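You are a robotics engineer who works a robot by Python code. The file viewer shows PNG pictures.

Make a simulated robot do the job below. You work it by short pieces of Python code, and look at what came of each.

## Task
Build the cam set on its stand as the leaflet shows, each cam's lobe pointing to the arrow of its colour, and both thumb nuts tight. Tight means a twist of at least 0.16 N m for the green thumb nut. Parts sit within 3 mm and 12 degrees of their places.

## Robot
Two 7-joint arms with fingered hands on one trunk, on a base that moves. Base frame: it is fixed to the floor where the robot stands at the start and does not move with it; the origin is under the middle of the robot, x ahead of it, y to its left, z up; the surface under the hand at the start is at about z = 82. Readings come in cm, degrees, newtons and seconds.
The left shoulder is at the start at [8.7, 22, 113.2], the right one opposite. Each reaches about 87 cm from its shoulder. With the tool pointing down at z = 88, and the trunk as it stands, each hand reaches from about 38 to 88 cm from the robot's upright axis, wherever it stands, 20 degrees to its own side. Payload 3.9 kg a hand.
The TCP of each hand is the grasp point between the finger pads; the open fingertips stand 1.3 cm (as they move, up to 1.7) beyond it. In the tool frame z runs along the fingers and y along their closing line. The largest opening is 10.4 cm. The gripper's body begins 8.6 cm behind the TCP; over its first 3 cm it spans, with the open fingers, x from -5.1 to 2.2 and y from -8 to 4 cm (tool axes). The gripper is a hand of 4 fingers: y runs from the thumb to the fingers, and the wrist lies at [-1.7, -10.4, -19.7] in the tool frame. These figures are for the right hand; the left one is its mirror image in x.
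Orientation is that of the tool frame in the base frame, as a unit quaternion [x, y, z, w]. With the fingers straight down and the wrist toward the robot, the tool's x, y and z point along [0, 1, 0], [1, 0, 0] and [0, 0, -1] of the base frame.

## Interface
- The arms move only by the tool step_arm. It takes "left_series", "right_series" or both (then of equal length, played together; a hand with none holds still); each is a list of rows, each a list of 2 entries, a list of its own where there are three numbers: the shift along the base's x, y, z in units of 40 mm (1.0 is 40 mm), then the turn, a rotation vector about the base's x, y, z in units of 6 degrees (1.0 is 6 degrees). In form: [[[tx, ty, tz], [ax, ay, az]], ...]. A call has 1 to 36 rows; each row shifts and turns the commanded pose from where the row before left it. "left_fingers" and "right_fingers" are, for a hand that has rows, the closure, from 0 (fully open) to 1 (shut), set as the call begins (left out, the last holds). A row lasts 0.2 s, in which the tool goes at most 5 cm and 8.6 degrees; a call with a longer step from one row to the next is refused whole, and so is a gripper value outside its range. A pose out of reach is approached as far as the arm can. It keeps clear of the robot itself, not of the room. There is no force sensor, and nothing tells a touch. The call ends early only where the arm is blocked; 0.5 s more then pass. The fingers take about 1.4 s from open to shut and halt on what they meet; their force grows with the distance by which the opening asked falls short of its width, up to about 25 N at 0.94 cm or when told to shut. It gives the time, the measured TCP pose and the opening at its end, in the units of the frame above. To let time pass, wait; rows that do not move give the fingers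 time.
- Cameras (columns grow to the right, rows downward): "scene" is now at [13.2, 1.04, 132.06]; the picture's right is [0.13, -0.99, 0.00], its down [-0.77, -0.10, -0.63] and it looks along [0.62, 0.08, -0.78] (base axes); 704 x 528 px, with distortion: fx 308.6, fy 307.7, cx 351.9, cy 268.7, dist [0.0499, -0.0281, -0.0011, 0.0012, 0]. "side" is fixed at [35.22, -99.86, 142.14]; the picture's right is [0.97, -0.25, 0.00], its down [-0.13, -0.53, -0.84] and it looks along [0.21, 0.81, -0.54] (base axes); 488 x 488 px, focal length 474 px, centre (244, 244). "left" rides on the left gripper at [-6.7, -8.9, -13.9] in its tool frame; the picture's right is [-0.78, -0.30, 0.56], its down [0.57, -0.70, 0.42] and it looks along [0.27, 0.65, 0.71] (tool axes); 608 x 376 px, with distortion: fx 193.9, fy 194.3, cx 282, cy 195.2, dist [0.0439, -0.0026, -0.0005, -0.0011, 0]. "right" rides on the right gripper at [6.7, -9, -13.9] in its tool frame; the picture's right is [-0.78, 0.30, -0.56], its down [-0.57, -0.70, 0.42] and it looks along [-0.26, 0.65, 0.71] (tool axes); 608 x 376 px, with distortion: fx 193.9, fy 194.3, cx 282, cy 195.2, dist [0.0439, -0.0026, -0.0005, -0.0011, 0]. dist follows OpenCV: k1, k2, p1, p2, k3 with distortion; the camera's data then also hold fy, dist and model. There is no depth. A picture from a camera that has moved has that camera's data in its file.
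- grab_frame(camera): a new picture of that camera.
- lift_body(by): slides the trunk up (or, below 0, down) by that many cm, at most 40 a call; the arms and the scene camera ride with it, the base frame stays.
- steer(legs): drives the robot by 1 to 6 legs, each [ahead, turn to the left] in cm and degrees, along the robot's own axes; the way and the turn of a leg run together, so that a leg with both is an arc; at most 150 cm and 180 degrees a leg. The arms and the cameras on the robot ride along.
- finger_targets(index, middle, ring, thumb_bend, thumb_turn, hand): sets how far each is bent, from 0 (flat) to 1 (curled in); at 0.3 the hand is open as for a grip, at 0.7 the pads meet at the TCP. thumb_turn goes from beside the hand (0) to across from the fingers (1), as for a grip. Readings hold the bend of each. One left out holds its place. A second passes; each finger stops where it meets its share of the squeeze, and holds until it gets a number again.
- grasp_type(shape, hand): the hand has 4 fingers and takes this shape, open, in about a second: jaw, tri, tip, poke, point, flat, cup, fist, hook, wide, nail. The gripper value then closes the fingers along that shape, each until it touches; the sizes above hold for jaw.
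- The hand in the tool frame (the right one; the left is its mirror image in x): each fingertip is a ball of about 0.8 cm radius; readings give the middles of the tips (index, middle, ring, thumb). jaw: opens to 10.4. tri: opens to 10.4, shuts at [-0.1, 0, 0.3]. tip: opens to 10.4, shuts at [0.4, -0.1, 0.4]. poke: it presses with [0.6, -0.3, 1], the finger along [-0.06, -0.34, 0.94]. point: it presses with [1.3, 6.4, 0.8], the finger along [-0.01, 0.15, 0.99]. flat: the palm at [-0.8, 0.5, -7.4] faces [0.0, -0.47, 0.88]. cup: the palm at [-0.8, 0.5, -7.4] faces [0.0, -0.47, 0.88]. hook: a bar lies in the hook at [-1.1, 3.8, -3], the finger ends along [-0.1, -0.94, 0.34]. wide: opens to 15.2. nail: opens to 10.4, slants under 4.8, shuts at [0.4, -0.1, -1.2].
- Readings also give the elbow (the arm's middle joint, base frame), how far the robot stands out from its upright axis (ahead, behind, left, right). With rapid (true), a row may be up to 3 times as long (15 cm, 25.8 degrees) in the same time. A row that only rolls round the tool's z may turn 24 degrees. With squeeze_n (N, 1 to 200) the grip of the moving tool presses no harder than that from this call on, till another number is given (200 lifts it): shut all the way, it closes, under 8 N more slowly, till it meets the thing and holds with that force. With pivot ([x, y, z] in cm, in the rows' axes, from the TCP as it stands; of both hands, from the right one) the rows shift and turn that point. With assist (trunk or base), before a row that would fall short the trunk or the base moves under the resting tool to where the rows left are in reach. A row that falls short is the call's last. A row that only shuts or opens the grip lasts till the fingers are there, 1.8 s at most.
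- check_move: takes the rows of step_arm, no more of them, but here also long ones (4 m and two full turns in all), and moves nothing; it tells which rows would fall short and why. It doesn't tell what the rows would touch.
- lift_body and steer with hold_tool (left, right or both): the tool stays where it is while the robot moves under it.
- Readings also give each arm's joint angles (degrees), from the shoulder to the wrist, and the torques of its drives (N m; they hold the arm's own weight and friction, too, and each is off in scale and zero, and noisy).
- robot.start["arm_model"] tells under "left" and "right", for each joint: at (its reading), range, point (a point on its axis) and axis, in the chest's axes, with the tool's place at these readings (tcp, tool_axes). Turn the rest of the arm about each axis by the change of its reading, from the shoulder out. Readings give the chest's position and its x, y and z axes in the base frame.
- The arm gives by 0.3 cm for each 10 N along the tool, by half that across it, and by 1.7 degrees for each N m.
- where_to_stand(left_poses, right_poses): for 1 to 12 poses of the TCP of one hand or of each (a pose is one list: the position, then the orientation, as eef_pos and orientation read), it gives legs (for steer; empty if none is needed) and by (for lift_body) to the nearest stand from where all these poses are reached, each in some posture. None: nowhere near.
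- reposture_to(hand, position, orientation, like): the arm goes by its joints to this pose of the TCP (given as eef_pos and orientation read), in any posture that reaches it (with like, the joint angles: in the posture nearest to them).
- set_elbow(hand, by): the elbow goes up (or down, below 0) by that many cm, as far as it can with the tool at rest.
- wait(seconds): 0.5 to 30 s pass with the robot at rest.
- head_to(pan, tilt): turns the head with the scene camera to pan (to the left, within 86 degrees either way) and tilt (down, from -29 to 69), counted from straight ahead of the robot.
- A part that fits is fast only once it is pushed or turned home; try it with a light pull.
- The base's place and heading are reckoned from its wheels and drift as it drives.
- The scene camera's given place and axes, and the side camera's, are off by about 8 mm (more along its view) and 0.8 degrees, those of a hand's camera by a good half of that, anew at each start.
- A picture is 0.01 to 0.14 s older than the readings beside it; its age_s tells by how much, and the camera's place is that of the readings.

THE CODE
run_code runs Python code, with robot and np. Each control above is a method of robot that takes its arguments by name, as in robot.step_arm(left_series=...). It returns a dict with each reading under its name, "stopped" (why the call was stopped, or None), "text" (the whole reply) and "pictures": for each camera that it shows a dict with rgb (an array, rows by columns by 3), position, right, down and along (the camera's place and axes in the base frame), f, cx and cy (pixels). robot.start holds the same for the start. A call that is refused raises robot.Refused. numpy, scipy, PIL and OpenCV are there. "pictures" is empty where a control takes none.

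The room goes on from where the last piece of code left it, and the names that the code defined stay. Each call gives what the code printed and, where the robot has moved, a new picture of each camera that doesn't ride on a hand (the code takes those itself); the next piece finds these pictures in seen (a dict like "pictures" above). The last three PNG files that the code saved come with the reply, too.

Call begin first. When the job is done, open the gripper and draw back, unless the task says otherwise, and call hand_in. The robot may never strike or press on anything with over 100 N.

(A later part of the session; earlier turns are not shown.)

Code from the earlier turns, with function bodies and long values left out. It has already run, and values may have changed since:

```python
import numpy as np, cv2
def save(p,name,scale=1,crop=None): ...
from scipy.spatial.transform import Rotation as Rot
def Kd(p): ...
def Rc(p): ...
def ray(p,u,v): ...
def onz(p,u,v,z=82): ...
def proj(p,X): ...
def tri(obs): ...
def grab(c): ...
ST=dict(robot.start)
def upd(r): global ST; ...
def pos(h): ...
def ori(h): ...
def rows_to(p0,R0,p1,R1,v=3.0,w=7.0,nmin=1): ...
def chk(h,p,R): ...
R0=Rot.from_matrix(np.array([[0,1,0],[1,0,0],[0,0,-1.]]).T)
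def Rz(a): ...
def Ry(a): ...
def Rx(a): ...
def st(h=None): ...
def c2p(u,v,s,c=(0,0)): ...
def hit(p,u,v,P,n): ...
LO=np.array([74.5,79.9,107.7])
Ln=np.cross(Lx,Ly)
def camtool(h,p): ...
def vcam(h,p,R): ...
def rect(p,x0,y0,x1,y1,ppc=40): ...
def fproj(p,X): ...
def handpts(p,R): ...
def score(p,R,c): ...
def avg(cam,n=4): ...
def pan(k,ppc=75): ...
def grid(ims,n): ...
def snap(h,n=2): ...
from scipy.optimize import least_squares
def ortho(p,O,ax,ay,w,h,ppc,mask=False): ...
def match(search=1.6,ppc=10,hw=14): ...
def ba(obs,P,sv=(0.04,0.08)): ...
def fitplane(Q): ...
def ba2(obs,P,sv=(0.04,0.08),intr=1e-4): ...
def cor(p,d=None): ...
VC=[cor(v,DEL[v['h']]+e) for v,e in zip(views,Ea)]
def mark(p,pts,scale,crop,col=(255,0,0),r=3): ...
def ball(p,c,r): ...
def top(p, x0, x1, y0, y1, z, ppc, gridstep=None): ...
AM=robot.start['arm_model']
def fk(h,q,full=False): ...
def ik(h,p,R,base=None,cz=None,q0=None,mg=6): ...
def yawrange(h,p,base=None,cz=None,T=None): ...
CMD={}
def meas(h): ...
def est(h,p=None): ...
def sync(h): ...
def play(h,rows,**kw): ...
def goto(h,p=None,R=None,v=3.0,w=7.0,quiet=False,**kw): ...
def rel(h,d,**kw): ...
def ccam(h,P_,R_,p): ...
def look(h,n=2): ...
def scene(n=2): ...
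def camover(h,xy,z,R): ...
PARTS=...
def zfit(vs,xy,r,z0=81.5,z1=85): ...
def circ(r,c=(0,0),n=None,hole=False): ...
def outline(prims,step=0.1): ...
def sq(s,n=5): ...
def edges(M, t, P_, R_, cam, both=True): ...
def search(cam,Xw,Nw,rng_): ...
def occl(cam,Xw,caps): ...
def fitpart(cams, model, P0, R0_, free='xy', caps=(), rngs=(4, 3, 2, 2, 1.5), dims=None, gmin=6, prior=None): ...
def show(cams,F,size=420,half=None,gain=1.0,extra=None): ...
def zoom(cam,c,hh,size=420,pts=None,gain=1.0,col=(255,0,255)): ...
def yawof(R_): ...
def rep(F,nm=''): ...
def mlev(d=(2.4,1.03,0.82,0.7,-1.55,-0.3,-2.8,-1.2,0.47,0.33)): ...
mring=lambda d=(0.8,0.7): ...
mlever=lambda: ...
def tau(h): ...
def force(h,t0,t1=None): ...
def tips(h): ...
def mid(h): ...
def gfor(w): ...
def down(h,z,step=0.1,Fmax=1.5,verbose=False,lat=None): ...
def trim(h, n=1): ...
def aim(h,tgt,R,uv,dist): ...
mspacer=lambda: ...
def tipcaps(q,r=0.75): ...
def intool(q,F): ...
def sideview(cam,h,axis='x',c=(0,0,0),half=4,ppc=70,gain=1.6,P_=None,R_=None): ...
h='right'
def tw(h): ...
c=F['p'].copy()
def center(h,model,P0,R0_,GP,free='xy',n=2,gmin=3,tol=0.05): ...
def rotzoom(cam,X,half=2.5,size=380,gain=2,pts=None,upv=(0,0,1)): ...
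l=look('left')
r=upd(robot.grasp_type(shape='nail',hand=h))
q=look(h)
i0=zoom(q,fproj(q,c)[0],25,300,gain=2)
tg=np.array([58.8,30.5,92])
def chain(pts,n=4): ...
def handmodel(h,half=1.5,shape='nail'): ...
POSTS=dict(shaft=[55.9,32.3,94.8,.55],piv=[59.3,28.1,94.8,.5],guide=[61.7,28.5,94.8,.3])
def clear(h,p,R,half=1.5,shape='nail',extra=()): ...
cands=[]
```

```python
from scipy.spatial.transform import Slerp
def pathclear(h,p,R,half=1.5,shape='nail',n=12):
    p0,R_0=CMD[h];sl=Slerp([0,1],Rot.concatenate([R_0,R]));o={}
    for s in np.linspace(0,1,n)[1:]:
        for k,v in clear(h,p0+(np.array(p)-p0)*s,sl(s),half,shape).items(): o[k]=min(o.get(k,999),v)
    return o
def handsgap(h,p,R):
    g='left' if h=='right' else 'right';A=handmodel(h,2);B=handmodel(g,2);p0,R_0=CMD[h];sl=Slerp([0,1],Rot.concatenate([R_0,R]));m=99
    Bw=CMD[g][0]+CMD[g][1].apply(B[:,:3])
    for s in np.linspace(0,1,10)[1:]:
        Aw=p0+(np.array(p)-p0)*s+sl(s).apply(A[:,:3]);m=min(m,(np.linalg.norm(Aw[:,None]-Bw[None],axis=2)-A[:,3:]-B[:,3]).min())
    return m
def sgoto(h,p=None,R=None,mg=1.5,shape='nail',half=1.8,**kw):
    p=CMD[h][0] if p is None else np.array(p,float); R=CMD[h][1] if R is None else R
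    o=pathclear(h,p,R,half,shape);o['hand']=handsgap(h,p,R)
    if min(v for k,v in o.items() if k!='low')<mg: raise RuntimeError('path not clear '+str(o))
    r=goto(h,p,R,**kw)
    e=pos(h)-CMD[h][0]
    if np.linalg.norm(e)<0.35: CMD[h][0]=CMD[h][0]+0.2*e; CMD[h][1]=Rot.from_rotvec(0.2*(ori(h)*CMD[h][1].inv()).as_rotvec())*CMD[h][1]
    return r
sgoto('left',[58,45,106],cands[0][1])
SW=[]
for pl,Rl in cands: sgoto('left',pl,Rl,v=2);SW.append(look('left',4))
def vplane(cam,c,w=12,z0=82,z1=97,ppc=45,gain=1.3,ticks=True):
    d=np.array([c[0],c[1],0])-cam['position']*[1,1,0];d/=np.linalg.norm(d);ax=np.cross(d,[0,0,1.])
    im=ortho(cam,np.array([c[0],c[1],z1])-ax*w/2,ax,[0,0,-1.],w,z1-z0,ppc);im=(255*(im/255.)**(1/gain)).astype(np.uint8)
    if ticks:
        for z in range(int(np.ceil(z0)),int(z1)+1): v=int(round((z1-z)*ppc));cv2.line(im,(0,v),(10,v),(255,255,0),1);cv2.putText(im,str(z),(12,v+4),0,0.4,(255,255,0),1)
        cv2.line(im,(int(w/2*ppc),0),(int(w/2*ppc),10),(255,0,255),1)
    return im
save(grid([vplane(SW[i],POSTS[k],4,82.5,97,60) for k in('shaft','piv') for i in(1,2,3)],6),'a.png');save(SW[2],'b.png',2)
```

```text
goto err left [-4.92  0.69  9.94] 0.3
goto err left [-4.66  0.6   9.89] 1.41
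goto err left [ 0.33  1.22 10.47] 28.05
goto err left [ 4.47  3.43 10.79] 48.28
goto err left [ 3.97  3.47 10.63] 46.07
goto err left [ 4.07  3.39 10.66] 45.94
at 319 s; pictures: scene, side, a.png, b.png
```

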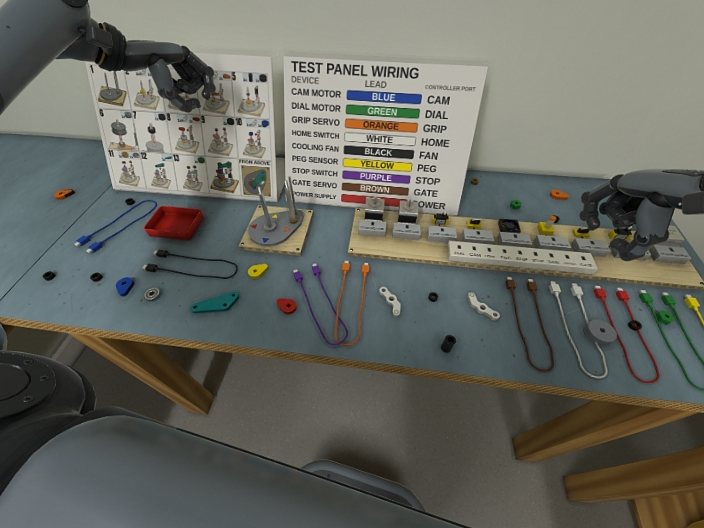

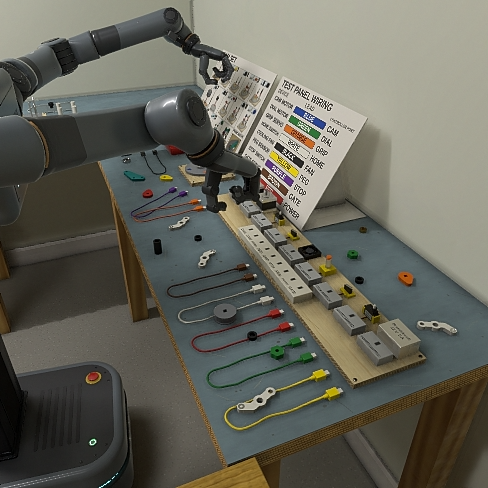

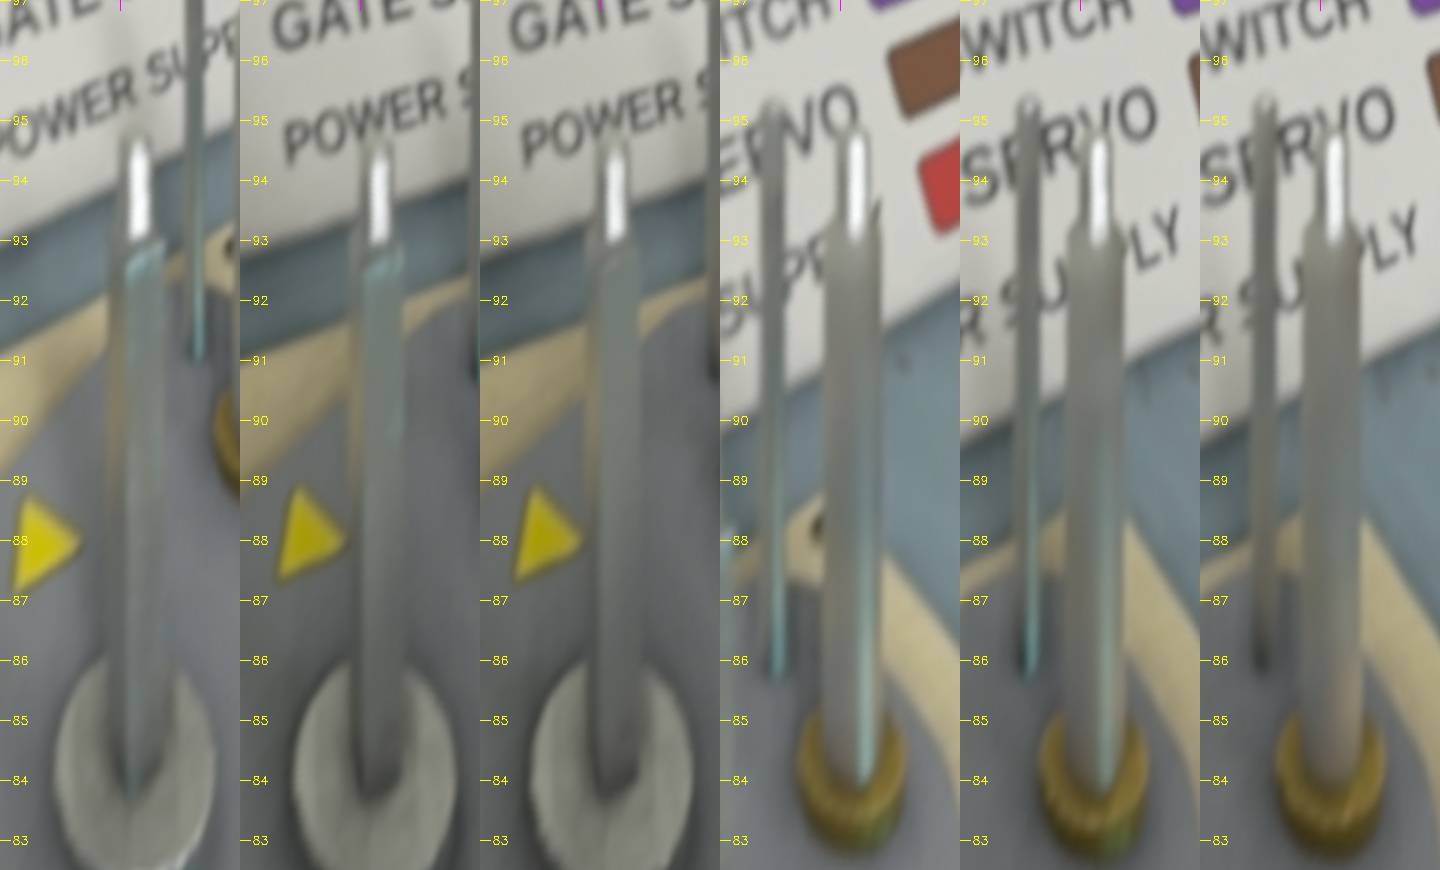

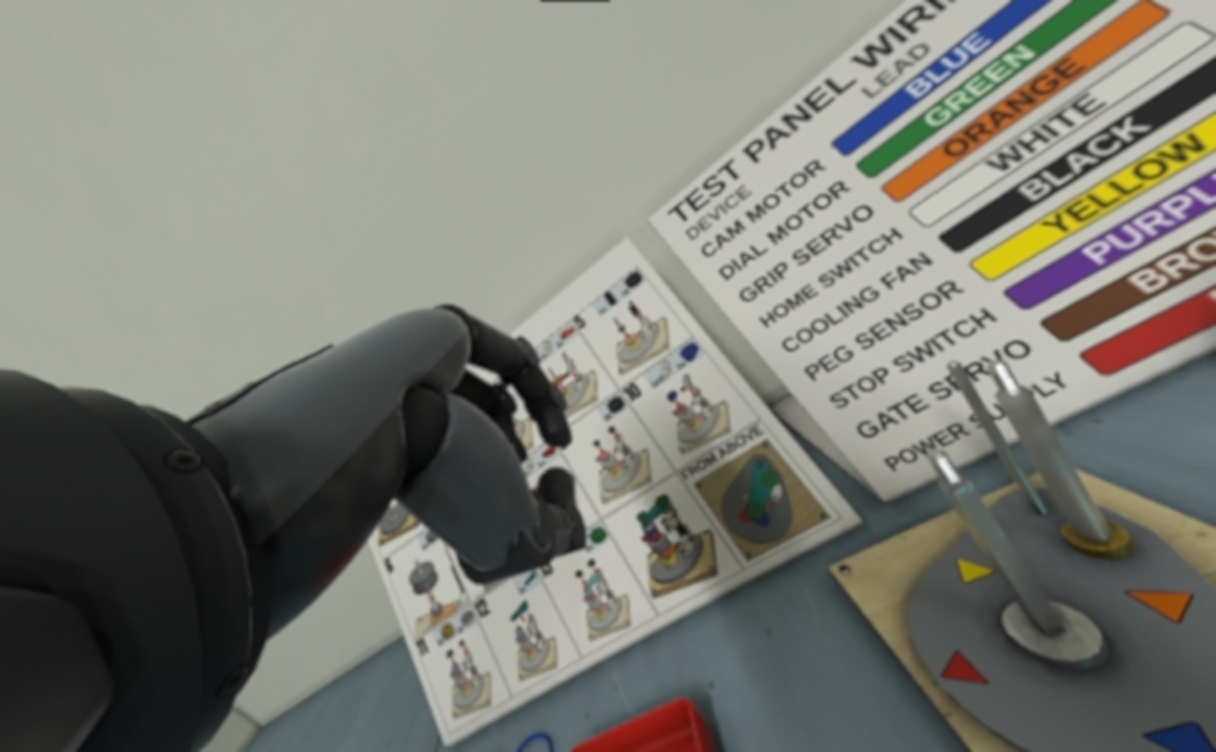

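```python
print(ST['text'][:200]);st('left');sync('left')
def play(h,rows,tol=0.9,**kw):
    r=None
    for i in range(0,len(rows),36):
        ch=[[[float(x) for x in t],[float(x) for x in w]] for t,w in rows[i:i+36]]
        a={h+'_series':ch}; k=dict(kw)
        if 'g' in k:
            g=k.pop('g')
            if g is not None: a[h+'_fingers']=float(g)
        r=upd(robot.step_arm(**a,**k))
        if r.get('stopped'): sync(h); raise RuntimeError('stopped: '+str(r['stopped']))
        for t,w in ch: CMD[h]=[CMD[h][0]+4*np.array(t),Rot.from_rotvec(6*np.array(w),degrees=True)*CMD[h][1]]
        e=pos(h)-CMD[h][0];an=np.degrees((ori(h)*CMD[h][1].inv()).magnitude())
        head=r['text'].split('time:')[0].strip()
        if head: print('NOTE:',head)
        if np.linalg.norm(e)>tol or an>3: sync(h); raise RuntimeError('fell short %s %.1f %s'%(e,an,ST[h+'_joint angles']))
    return r
for pl,Rl in cands: print(chk('left',pl,Rl).split('\n')[0])
print(AM['left']['range'])
```

```text
time: 319.4
left_eef_pos: [65.25, 45.82, 104.41]
left_orientation: [0.771, 0.601, -0.07, 0.201]
left_grip_width: 0.98
left_shape: nail
left_bend: [0.74, 0.93, 0.95, 0.5, 1.0]
left_fingertips: [[-0.82,
left [ 65.25  45.82 104.41] [ 0.77  0.6  -0.07  0.2 ] w 0.98 q [45.9, 84.9, -28.8, 74.9, 117.3, -58.9, -11.2] elb [18.83, 49.1, 114.03]
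base [-0.32, 0.23, 0.2] chest [0.01, -0.05, 112.18] t 319.4
every row is in reach
every row is in reach
every row is in reach
every row is in reach
every row is in reach
every row is in reach
[[-66.0, 170.0], [-23.0, 147.0], [-147.0, 147.0], [2.0, 144.0], [-164.0, 164.0], [-115.0, 115.0], [-172.0, 172.0]]
at 319 s; pictures: scene, side
```

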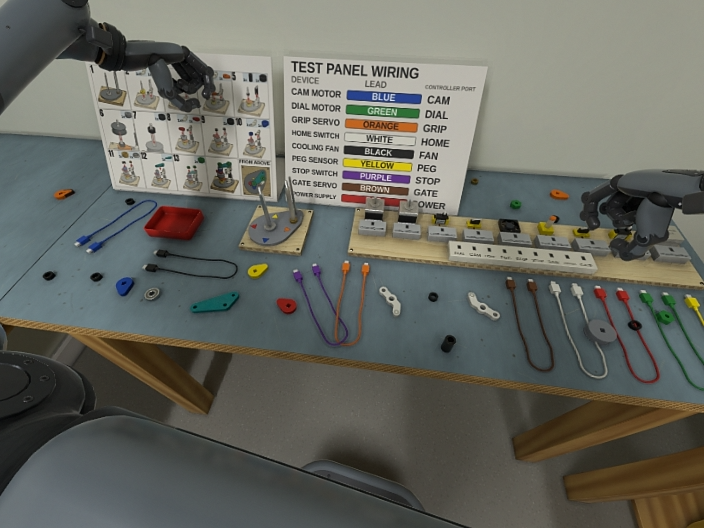

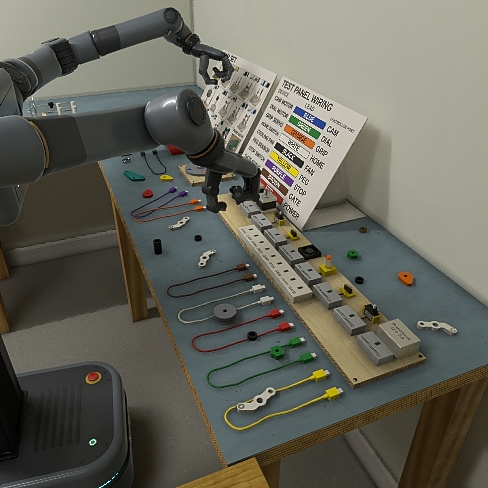

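```python
def chkrows(h,rows):
    return robot.check_move(**{h+'_series':[[[float(x) for x in t],[float(x) for x in w]] for t,w in rows]})['text'].split('\n')[0]
def sgoto(h,p=None,R=None,mg=1.5,shape='nail',half=1.8,**kw):
    p=CMD[h][0] if p is None else np.array(p,float); R=CMD[h][1] if R is None else R
    o=pathclear(h,p,R,half,shape);o['hand']=handsgap(h,p,R)
    if min(v for k,v in o.items() if k!='low')<mg: raise RuntimeError('path not clear '+str(o))
    rows=rows_to(*CMD[h],p,R,kw.get('v',3),kw.get('w',7))
    t=chkrows(h,rows if len(rows)<=36 else rows_to(*CMD[h],p,R,4,8))
    if not t.startswith('every'): raise RuntimeError(t)
    r=goto(h,p,R,**kw)
    e=pos(h)-CMD[h][0]
    if np.linalg.norm(e)<0.35: CMD[h][0]=CMD[h][0]+0.2*e; CMD[h][1]=Rot.from_rotvec(0.2*(ori(h)*CMD[h][1].inv()).as_rotvec())*CMD[h][1]
    return r
SW0=SW;SW=[]
for i in [5,4,3,2,1,0]:
    try: sgoto('left',*cands[i],v=2);SW.append(look('left',4));print(i,ST['left_joint angles'])
    except RuntimeError as e: print(i,e);break
```

```text
5 [42.7, 89.4, -47.2, 108.8, 57.5, -63.5, 65.9]
4 [41.0, 90.3, -45.8, 104.6, 64.3, -41.8, 39.5]
3 [21.9, 88.5, -49.7, 132.8, 7.5, -97.6, 116.5]
2 [15.7, 100.1, -49.3, 126.9, -5.4, -67.5, 119.4]
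1 [6.9, 99.5, -33.0, 96.9, -59.9, -9.6, 158.7]
0 [10.4, 58.5, 1.8, 71.7, -62.4, 42.8, 113.5]
at 331 s; pictures: scene, side
```

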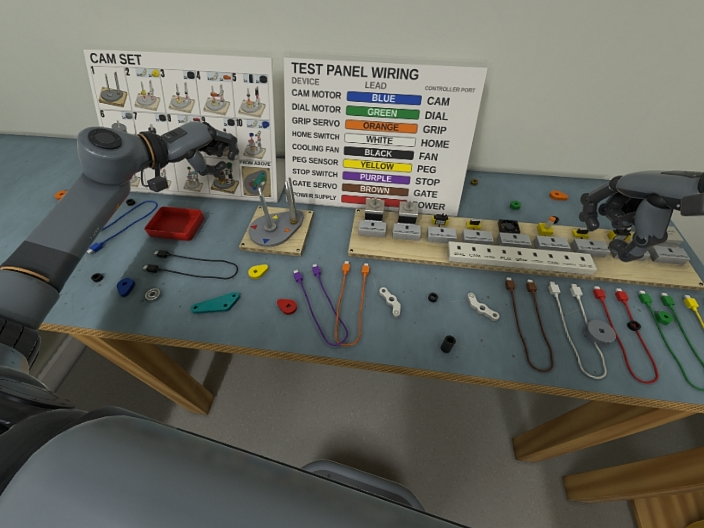

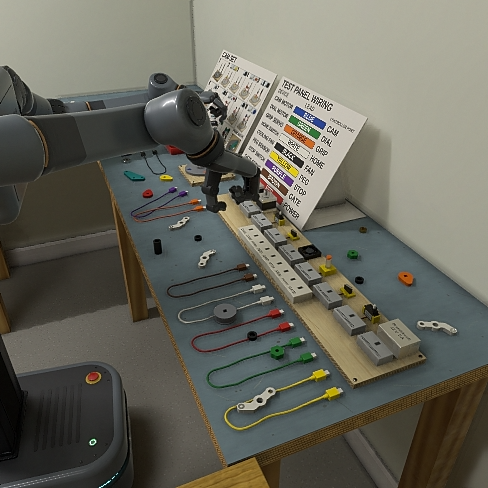

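```python
def fitpost(cams,xy,r,z0,z1,sqyaw=None,freer=True,rngs=(5,3,2,1.5),gmin=3,caps=()):
    x=np.array([xy[0],xy[1],r],float);zs=np.linspace(z0,z1,int((z1-z0)/0.15)+2)
    def pts(cam,x):
        d=x[:2]-cam['position'][:2];D=np.linalg.norm(d);d/=D;t=np.array([-d[1],d[0]]);o=[]
        for s in(-1,1):
            if sqyaw is None: e=x[:2]+s*x[2]*t*np.sqrt(1-(x[2]/D)**2)-d*x[2]**2/D
            else:
                cs=np.array([x[:2]+x[2]*2**.5*np.array([np.cos(a),np.sin(a)]) for a in np.radians(sqyaw+45+90*np.arange(4))]);v=cs-cam['position'][:2];e=cs[np.argmax(s*(v@t)/(v@d))]
            o.append(np.c_[np.tile(e,(len(zs),1)),zs])
        return np.vstack(o)
    for rg in rngs:
        dat=[]
        for cam in cams:
            X=pts(cam,x);uv,n,g=search(cam,X,np.tile([0,0,1.],(len(X),1)),rg);dat.append((cam,uv,n,np.clip((g-gmin)/10,0,1)*~occl(cam,X,caps)))
        f=lambda y:np.r_[np.concatenate([((fproj(c,pts(c,y))-uv)*n).sum(1)*np.sqrt(w) for c,uv,n,w in dat]),(y[2]-r)*(1 if freer else 1000),(y[:2]-xy)*0.3]
        o=least_squares(f,x,loss='cauchy',f_scale=0.2*rg);x=o.x
    return x,[pts(c,x) for c in cams]
cams=SW+[VC[i] for i in (5,14,15,17,18,19)]+SW0[:2]
# rough: discs at the feet
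Fb=fitpart(cams,lambda d:(circ(d[0],n=60),d[1],True),[56.0,32.0,84.2],Rz(0),'xyz',dims=(1.2,0.7),rngs=(6,4,3,2,1.5));rep(Fb,'bearing')
Fp=fitpart(cams,lambda d:(circ(d[0],n=60),d[1],True),[59.3,27.9,84.2],Rz(0),'xyz',dims=(0.8,0.7),rngs=(6,4,3,2,1.5));rep(Fp,'bush')
res={}
for nm,xy,r,z0,z1,sy in [('shaft',Fb['p'][:2],0.35,86,92.3,9),('sstub',Fb['p'][:2],0.3,93.2,94.3,None),('piv',Fp['p'][:2],0.45,86,92.5,None),('pstub',Fp['p'][:2],0.3,93.4,94.3,None),('guide',Fp['p'][:2]+[2.37,0.37],0.2,86,94,None)]:
    res[nm]=fitpost(cams,xy,r,z0,z1,sy);print(nm,res[nm][0].round(3))
save(grid([vplane(SW[i],res[k][0],3,90,96.5,80) for k in('shaft','piv','guide') for i in(2,3,4,5)],6),'a.png')
save(grid([top(SW[i],49,66,22,39,83.5,36,2) for i in (0,1)],2),'b.png')
```

```text
bearing p [55.6  32.16 84.65] yaw 0.0 up [0. 0.] dims [1.31 0.  ] n 983 inl 0.68 med 0.29
bush p [59.04 28.05 84.6 ] yaw 0.0 up [0. 0.] dims [0.88 0.56] n 892 inl 0.62 med 0.40
shaft [55.59 32.18  0.34]
sstub [55.67 32.13  0.24]
piv [59.01 28.05  0.49]
pstub [58.99 28.06  0.27]
guide [61.38 28.38  0.24]
at 331 s; pictures: a.png, b.png
```

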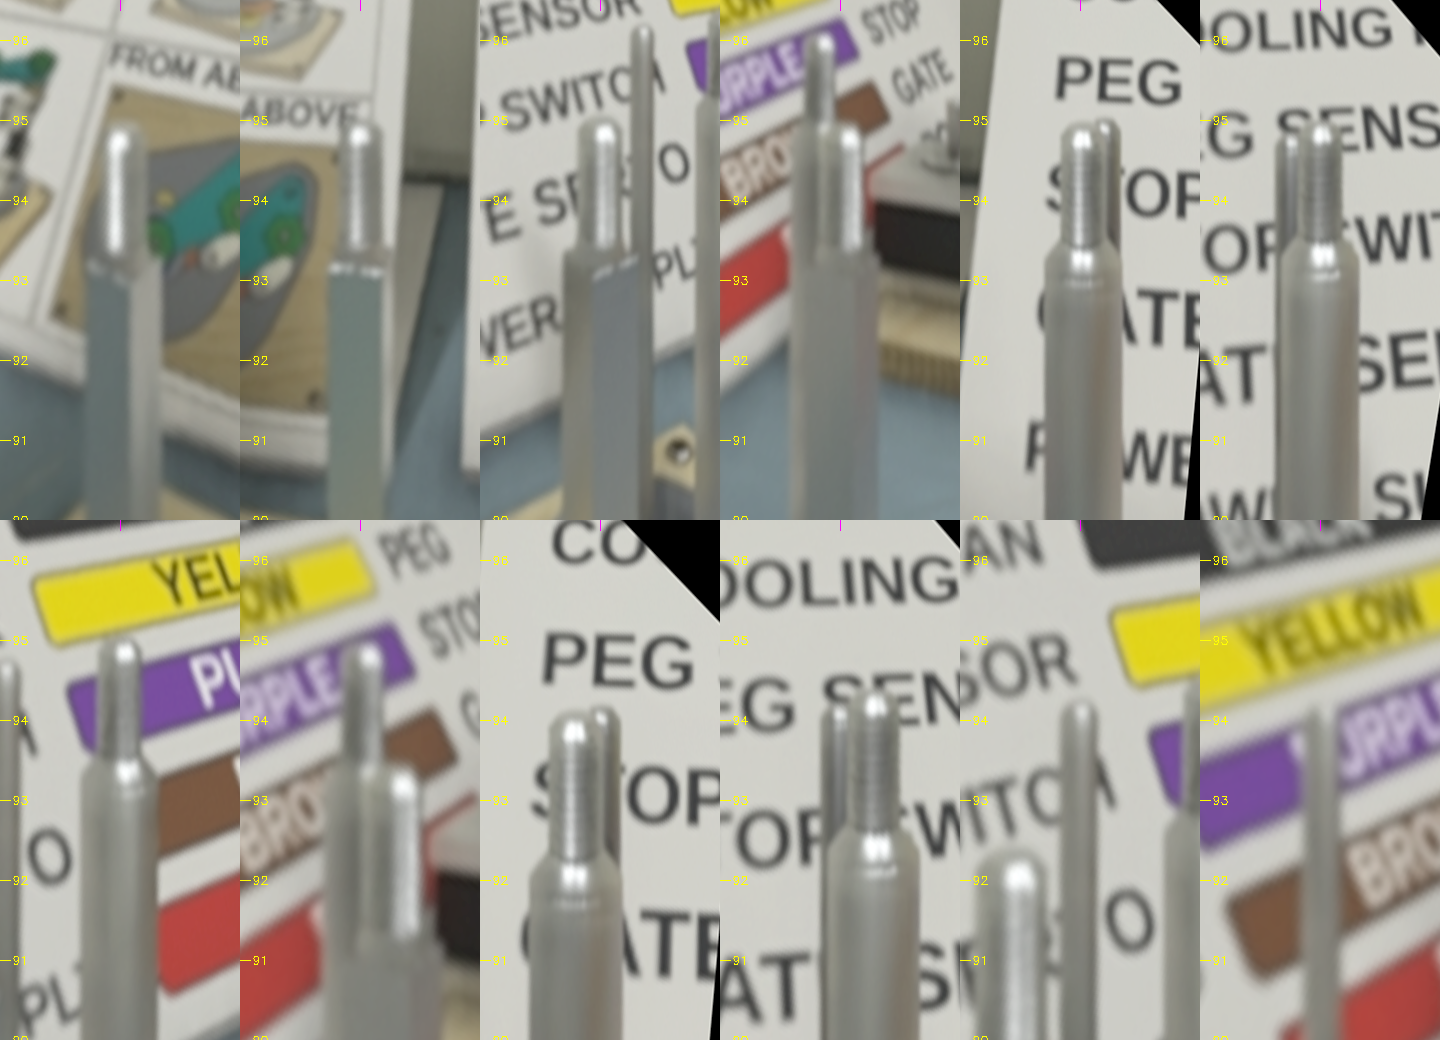

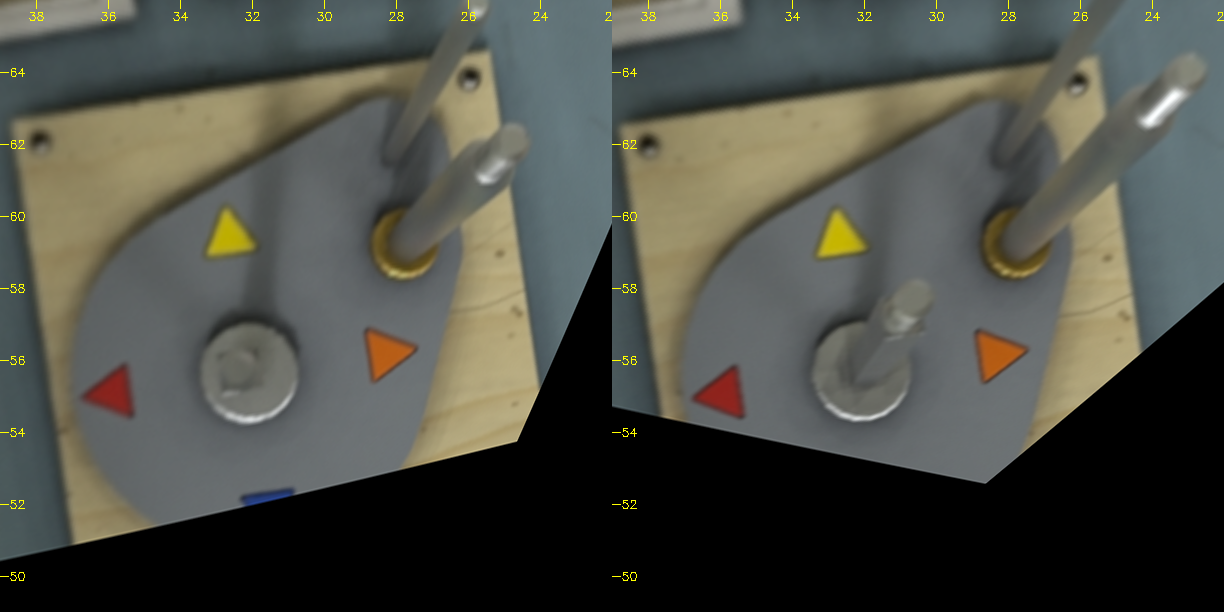

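```python
POSTS=dict(shaft=[55.60,32.15,95.0,.5],piv=[59.0,28.05,95.0,.5],guide=[61.38,28.38,94.2,.25]);HEAD=8.0
import warnings;warnings.filterwarnings('ignore')
def yr(h,p,base,cz):
    out=''
    for y in range(-120,151,15):
        q,e,el=ik(h,p,Rz(y)*R0,base,cz); out+='#' if e<0.1 else ('|' if y%90==0 else '.')
    return out
print(' '*20+'-120..150 step 15 (| at -90,0,90)')
for base,czs in [((12,8,8),(108,125)),((14,10,0),(108,125))]:
    print(base,czs)
    for nm,h,p in [('stand','right',(58,30,92)),('stand','left',(58,30,92)),('lev4','right',(85,-46,81.5)),('lev3','right',(49,-54,81.5)),('orange','right',(87.5,-31,81.5)),('brass','right',(87.5,-11.5,81.5)),('red','right',(38.5,21,81.5)),('red','left',(38.5,21,81.5)),('teal','left',(35,34,81.5)),('blue','left',(34,53,81.5)),('lev1','right',(45,2,81.5)),('lev1','left',(45,2,81.5)),('long','right',(38,-8,84))]:
        print('%-10s%-10s'%(nm,h),'   '.join(yr(h,p,base,cz) for cz in czs))
```

```text
-120..150 step 15 (| at -90,0,90)
(12, 8, 8) (108, 125)
stand     right      ..#################   ..|################
stand     left       ########|...#####..   ###############....
lev4      right      ..########....|....   ..|..##.|.....|....
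lev3      right      #############.#####   #########..#######.
orange    right      ..##########..|....   ..|.######....|....
brass     right      ..############|....   ..|.########..|....
red       right      ..|....##.#########   ..|....############
red       left       ..|.....|.....|....   ############..|....
teal      left       ..|.....|.....|....   #####...######|....
blue      left       ######..|.....|....   #################..
lev1      right      ..|.....|.....|...#   ..|...#############
lev1      left       ###########..#|....   ############..|....
long      right      ..|.....|.....|....   .######.|.....|....
(14, 10, 0) (108, 125)
stand     right      ..#################   ..|.###############
stand     left       #####...|.....##...   ##############|....
lev4      right      ..|######.....|....   ..|.....|.....|....
lev3      right      ############.######   ###############....
orange    right      ..#########...|....   ..|.#####.....|....
brass     right      ..###########.|....   ..|.########..|....
red       right      ..|....#|.#########   ..|....############
red       left       ..|.....|.....|....   ###....####...|#...
teal      left       ..|.....|.....|....   ##|....##########..
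blue      left       #####...|.....|....   #########..######..
lev1      right      ..|.....|.....|...#   ..|..##############
lev1      left       #######.|##.##|....   ###########...|....
long      right      ..|.....|.....|....   .######.|.....|...#
at 331 s; pictures: none, as the robot has not moved
```

```python
print(' '*20+'-120..150 step 15 (| at -90,0,90)')
for base,czs in [((8,0,25),(108,122)),((9,-2,32),(108,122))]:
    print(base,czs)
    for nm,h,p in [('stand','right',(58,30,92)),('stand','left',(58,30,92)),('lev4','right',(85,-46,81.5)),('lev3','right',(49,-54,81.5)),('orange','right',(87.5,-31,81.5)),('brass','right',(87.5,-11.5,81.5)),('red','left',(38.5,21,81.5)),('teal','left',(35,34,81.5)),('sp2','left',(56,69,81.5)),('lev1','right',(45,2,81.5)),('lev1','left',(45,2,81.5)),('lev2','right',(48,-14,81.5)),('lev2','left',(48,-14,81.5)),('long','right',(38,-8,84)),('long','left',(38,-8,84))]:
        print('%-10s%-10s'%(nm,h),'   '.join(yr(h,p,base,cz) for cz in czs))
```

```text
-120..150 step 15 (| at -90,0,90)
(8, 0, 25) (108, 122)
stand     right      ..|################   ..|################
stand     left       ###################   ##################.
lev4      right      .##########...|....   ..|#######....|....
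lev3      right      #.|.....|...#######   #####.###.....|.#.#
orange    right      .############.|....   ..|########...|....
brass     right      ..############|....   ..|##########.|....
red       left       ####....|.#...|##..   ##############|....
teal      left       #####...|.....|....   ###############....
sp2       left       ..|....##########..   ..|.....|######....
lev1      right      ..|##...|.....|...#   ..|...#############
lev1      left       #############.##...   #############.|....
lev2      right      ..|.....|.....|.###   ..|..###|.#########
lev2      left       ###########...|....   ##########....|....
long      right      ..|.....|.....|....   ..|.....|.....|....
long      left       ############.#|....   ############..|....
(9, -2, 32) (108, 122)
stand     right      ..#################   ..#################
stand     left       ###################   #################.#
lev4      right      ############..|....   ..########....|....
lev3      right      ..|.....#.....#####   ###....###....|...#
orange    right      ##############|....   .###########..|....
brass     right      .###############...   ..############|....
red       left       #####...|##...|.#..   ##############|....
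teal      left       ######..|..##.|....   ################...
sp2       left       ..|.....#######....   ..|.....|.####|....
lev1      right      ..|.....|.....|....   ..|....####...#####
lev1      left       #############.##...   ##############|....
lev2      right      ..|.....|.....|...#   ..|.###.|.#...|####
lev2      left       ###########...|....   .########.....|....
long      right      ..|.....|.....|....   ..|.....|.....|....
long      left       ############.#|....   ############..|....
at 331 s; pictures: none, as the robot has not moved
```

```python
sgoto('left',[56,48,104],None);sgoto('left',[48,50,112],None);st('left')
def repost(h,p,R,like):
    r=upd(robot.reposture_to(hand=h,position=[float(x) for x in p],orientation=[float(x) for x in R.as_quat()],like=[float(x) for x in like]));sync(h);st(h)
q,e,el=ik('left',[46,48,112],R0,q0=[20,75,10,110,75,-90,20]);print(q,e,el)
repost('left',[46,48,112],R0,q)
for nm,h,p in [('stand','left',(58,30,92)),('stand','right',(58,30,92)),('yel','left',(44.4,30.8,81.5)),('lev1','left',(45,2,81.5)),('ring','left',(48,-5,81.5)),('sp1','left',(34.5,60,81.5)),('sp6','left',(32,69,81.5))]:
    print('%-10s%-10s'%(nm,h),'   '.join(yr(h,p,None,cz) for cz in (112,124)))
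```

```text
left [ 48.11  49.93 112.05] [0.8  0.51 0.16 0.26] w 0.98 q [-22.9, 71.5, 45.7, 89.7, -55.5, 60.0, 130.2] elb [2.24, 50.36, 105.71]
base [-0.32, 0.23, 0.2] chest [-0.03, -0.05, 112.26] t 333.9
[  5.86  75.07  36.08 114.96  79.15 -98.96  17.01] 0.0063935371695107894 [ 11.    50.6  106.83]
left [ 46.04  47.87 111.83] [ 0.71  0.71 -0.    0.  ] w 0.98 q [-20.5, 87.9, 51.2, 113.6, 91.2, -83.9, 17.5] elb [5.54, 51.53, 113.25]
base [-0.32, 0.23, 0.2] chest [-0.09, 0.13, 112.0] t 337.7
stand     left       ##################.   ################.#.
stand     right      ..|.....######|....   ..|.....|####.|....
yel       left       ###############....   ################...
lev1      left       #############.|#...   #############.|....
ring      left       #############.##...   ##############|....
sp1       left       ###################   ###################
sp6       left       ###################   ..|.###############
at 338 s; pictures: scene, side
```

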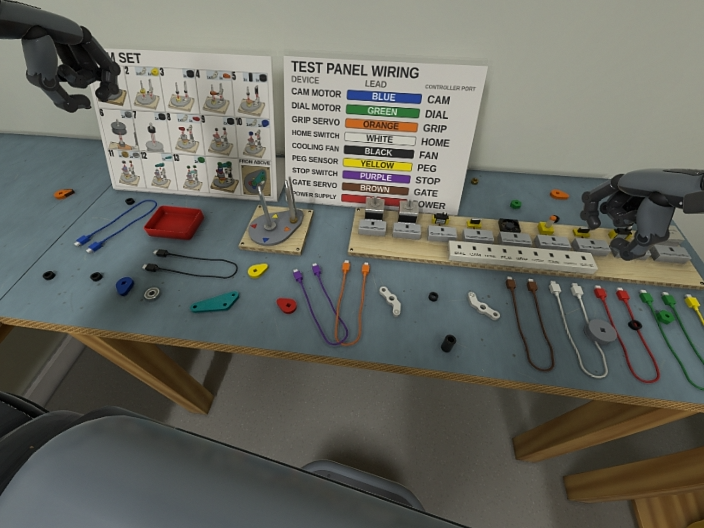

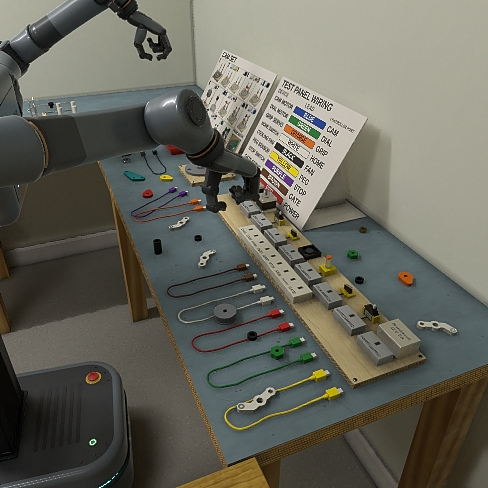

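```python
h='left';SL={}
PARTS.update(yel=(44.6,30.5),red=(38.6,21.3),teal=(35.3,34.3),bear=(34,47),blue=(34.3,53.4),sp1=(34.6,60),sp6=(32.2,69),sp2=(55.8,69.3))
for k,y,z in [('sp6',-10,90),('blue',-10,90),('teal',-30,90),('yel',-60,91),('red',-50,90)]:
    R=Rz(y)*R0;p=camover(h,np.array(PARTS[k])+R.apply([0.5,-2.5,0])[:2],z,R)
    if k in('yel',): sgoto(h,CMD[h][0]*[1,1,0]+[0,-8,91],R)
    if k=='sp6': sgoto(h,p+[0,0,8],R)
    sgoto(h,p,R);SL[k]=look(h,3);print(k,p,ST['left_joint angles'])
save(grid([top(SL[v],PARTS[k][0]-r,PARTS[k][0]+r,PARTS[k][1]-r,PARTS[k][1]+r,82.8,240/r,1) for k,v,r in [('yel','yel',3),('red','red',3),('blue','blue',3),('teal','teal',5),('bear','blue',3),('sp6','sp6',3)]],3),'a.png')
```

```text
sp6 [39.71 74.96 90.  ] [-7.2, 76.6, 28.7, 61.0, 94.6, -76.1, -47.9]
blue [41.81 59.36 90.  ] [-28.8, 67.0, 38.5, 104.6, 85.2, -68.1, -18.5]
goto err left [-0.11  0.1   0.34] 0.63
teal [44.4  37.33 90.  ] [-25.5, 71.7, 25.3, 131.1, 81.4, -63.4, -5.3]
Traceback (most recent call last):
  File "code55", line 8, in <module>
    sgoto(h,p,R);SL[k]=look(h,3);print(k,p,ST['left_joint angles'])
    ~~~~~^^^^^^^
  File "code50", line 7, in sgoto
    if min(v for k,v in o.items() if k!='low')<mg: raise RuntimeError('path not clear '+str(o))
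                                                   ^^^^^^^^^^^^^^^^^^^^^^^^^^^^^^^^^^^^^^^^^^^^
RuntimeError: path not clear {'leaf': 13.24, 'shaft': 0.69, 'piv': -0.58, 'guide': 2.06, 'low': 91.5, 'hand': np.float64(44.277551022075215)}
at 347 s; pictures: scene, side
```

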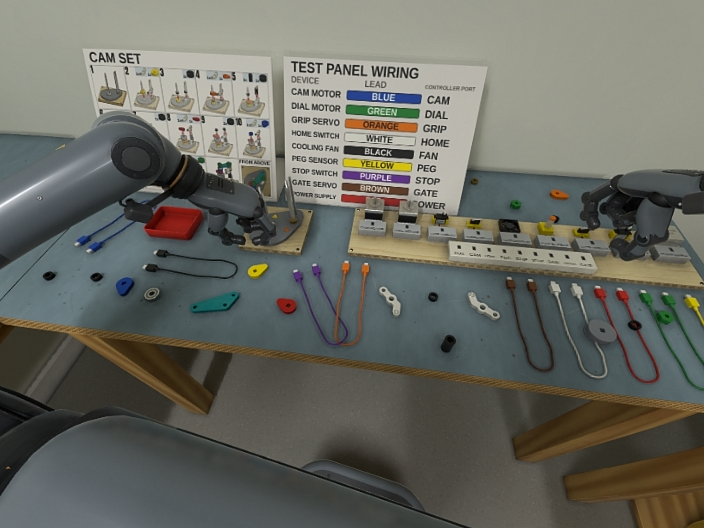

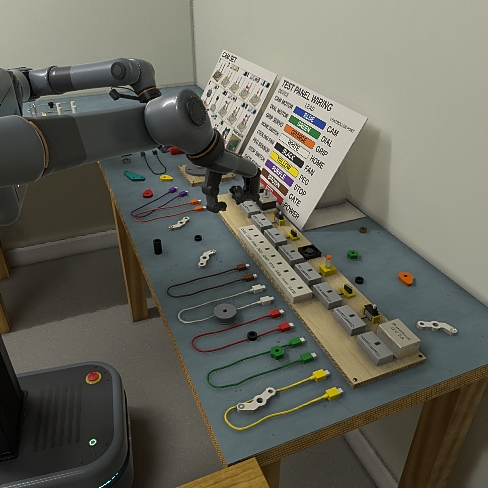

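```python
R=Rz(-60)*R0
sgoto(h,[48,24,89],R);SL['yel']=look(h,3)
sgoto(h,[48,17,88],Rz(-45)*R0);SL['red']=look(h,3);st(h)
save(grid([top(SL[v],PARTS[k][0]-r,PARTS[k][0]+r,PARTS[k][1]-r,PARTS[k][1]+r,82.8,240/r,1) for k,v,r in [('yel','yel',3),('red','red',3),('blue','blue',3),('teal','teal',5),('bear','blue',3),('sp6','sp6',3)]],3),'a.png')
```

```text
left [48.09 16.97 88.12] [0.92 0.38 0.   0.  ] w 0.98 q [16.9, 70.3, -23.8, 135.8, 64.7, -62.0, 12.6] elb [15.58, 48.52, 102.53]
base [-0.32, 0.23, 0.2] chest [0.04, 0.14, 112.14] t 349.1
at 349 s; pictures: scene, side, a.png
```

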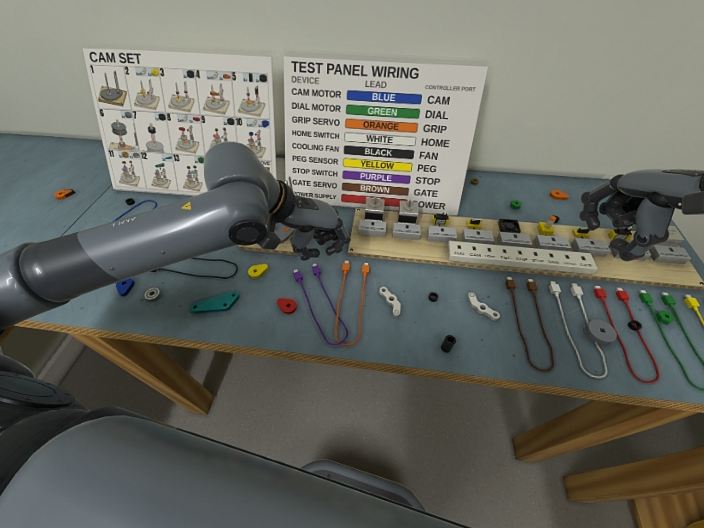

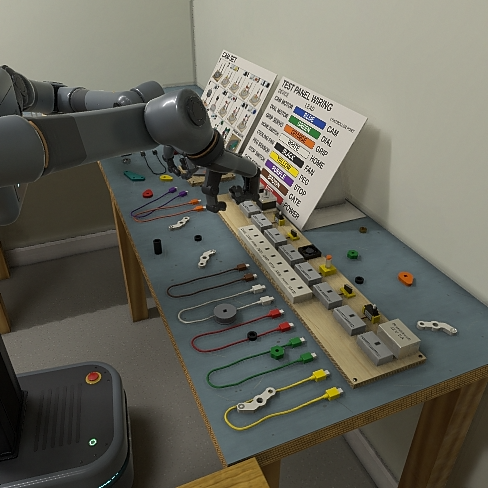

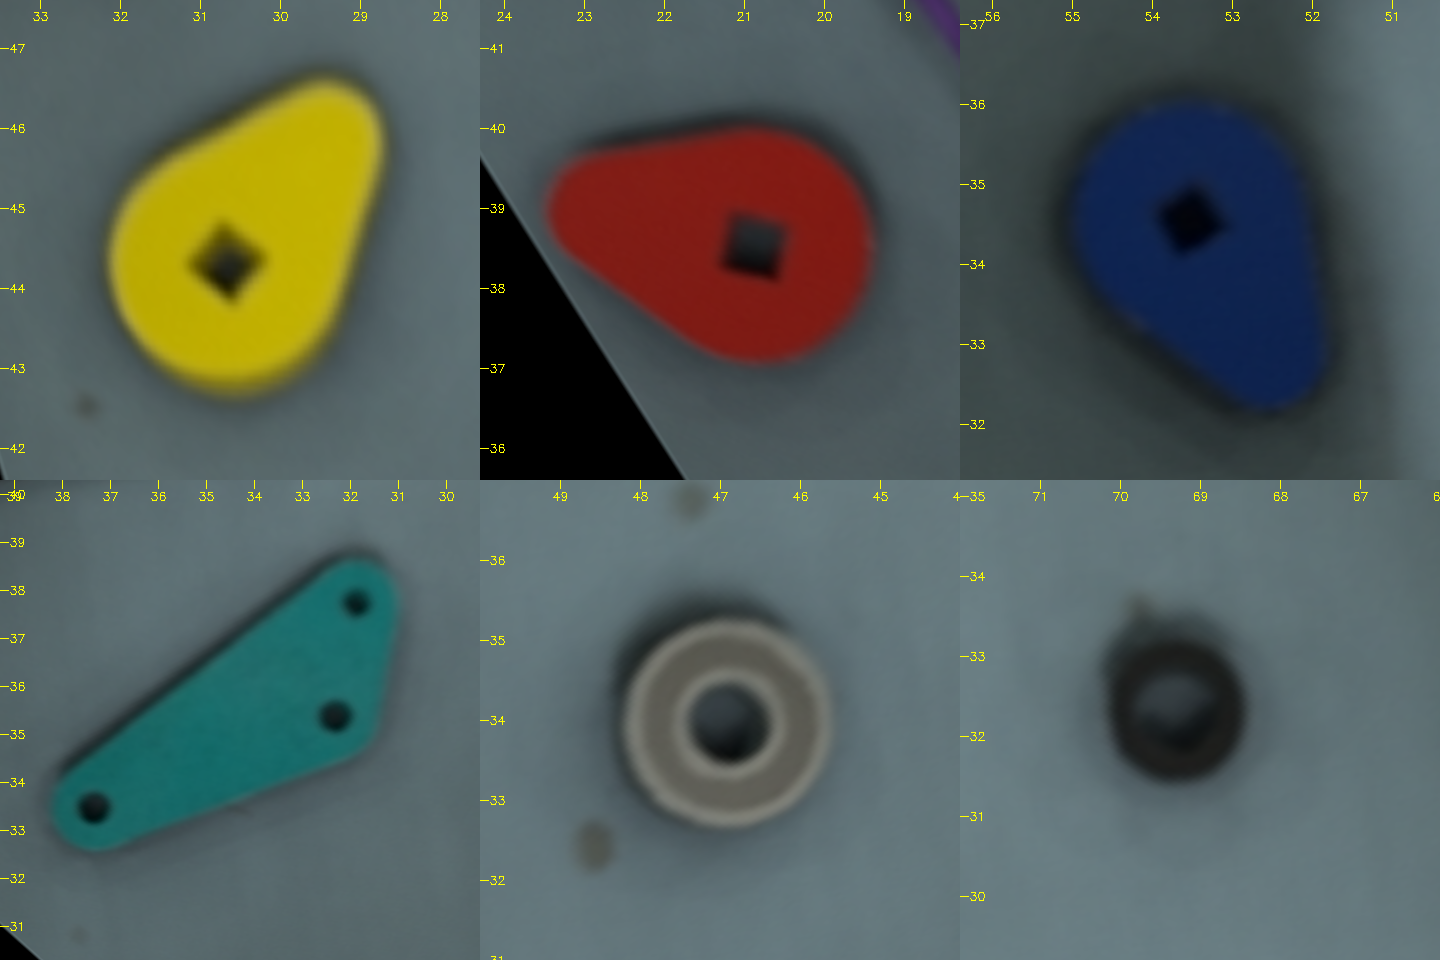

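```python
def mk_cam(): return np.vstack([outline([[(0,0,1.45),(1.9,0,0.7)]]),sq(0.74)]),0.8,True
MCAM=mk_cam();mcam=lambda:MCAM
MPL=(np.vstack([outline([[(0,0,.9),(2.4,0,.9),(-2.8,4.55,.9)]]),circ(.33,hole=True),circ(.28,(2.4,0),hole=True),circ(.33,(-2.8,4.55),hole=True)]),0.5,True);mplate=lambda:MPL
MSP=(circ(0.8,n=50),0.8,False)
PF={}
PF['yel']=fitpart([SL['yel'],SL['teal']],mcam,[44.3,30.7,82.8],Rz(-39),'xyzc');rep(PF['yel'])
PF['red']=fitpart([SL['red'],SL['yel']],mcam,[38.5,20.9,82.8],Rz(78),'xyzc');rep(PF['red'])
PF['blue']=fitpart([SL['blue']],mcam,[34.5,53.5,82.8],Rz(-148),'xyc');rep(PF['blue'])
PF['teal']=fitpart([SL['teal'],SL['blue']],mplate,[35.4,32.3,82.5],Rz(-10.5),'xyzc');rep(PF['teal'])
save(grid(show([SL['yel']],PF['yel'],380)+show([SL['red']],PF['red'],380)+show([SL['blue']],PF['blue'],380,gain=1.6)+show([SL['teal']],PF['teal'],380),4),'a.png')
vv=[SW[0],SW[1],VC[15],VC[17],VC[18],VC[14]]
ST_LM=[]
for xy in [(59.4,32.6),(56.15,28.3),(55.05,35.9),(61.95,37.85),(63.7,25.9)]:
    z,s=zfit(vv,xy,0.7,82.8,84.4);print(xy,z,s);ST_LM.append([*xy,z])
for xy in [(51.8,31.6),(50.3,36.2),(52.0,24.3)]:
    z,s=zfit([VC[15],VC[17],VC[18],VC[19]],xy,0.7,82.8,84.4);print(xy,z,s);ST_LM.append([*xy,z])
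```

```text
p [44.24 30.64 83.02] yaw -39.0 up [0. 0.] dims [] n 359 inl 0.55 med 0.42
 p [38.58 20.91 82.59] yaw 77.5 up [0. 0.] dims [] n 336 inl 0.65 med 0.33
 p [34.57 53.52 82.8 ] yaw -149.5 up [0. 0.] dims [] n 166 inl 0.89 med 0.16
 p [35.41 32.33 82.77] yaw -10.9 up [0. 0.] dims [] n 405 inl 0.77 med 0.25
(59.4, 32.6) 83.92 0.92
(56.15, 28.3) 83.92 0.92
(55.05, 35.9) 83.88 0.93
(61.95, 37.85) 82.84 0.69
(63.7, 25.9) 83.24 0.4
(51.8, 31.6) 84.04 0.99
(50.3, 36.2) 83.24 0.99
(52.0, 24.3) 83.12 0.98
at 349 s; pictures: a.png
```

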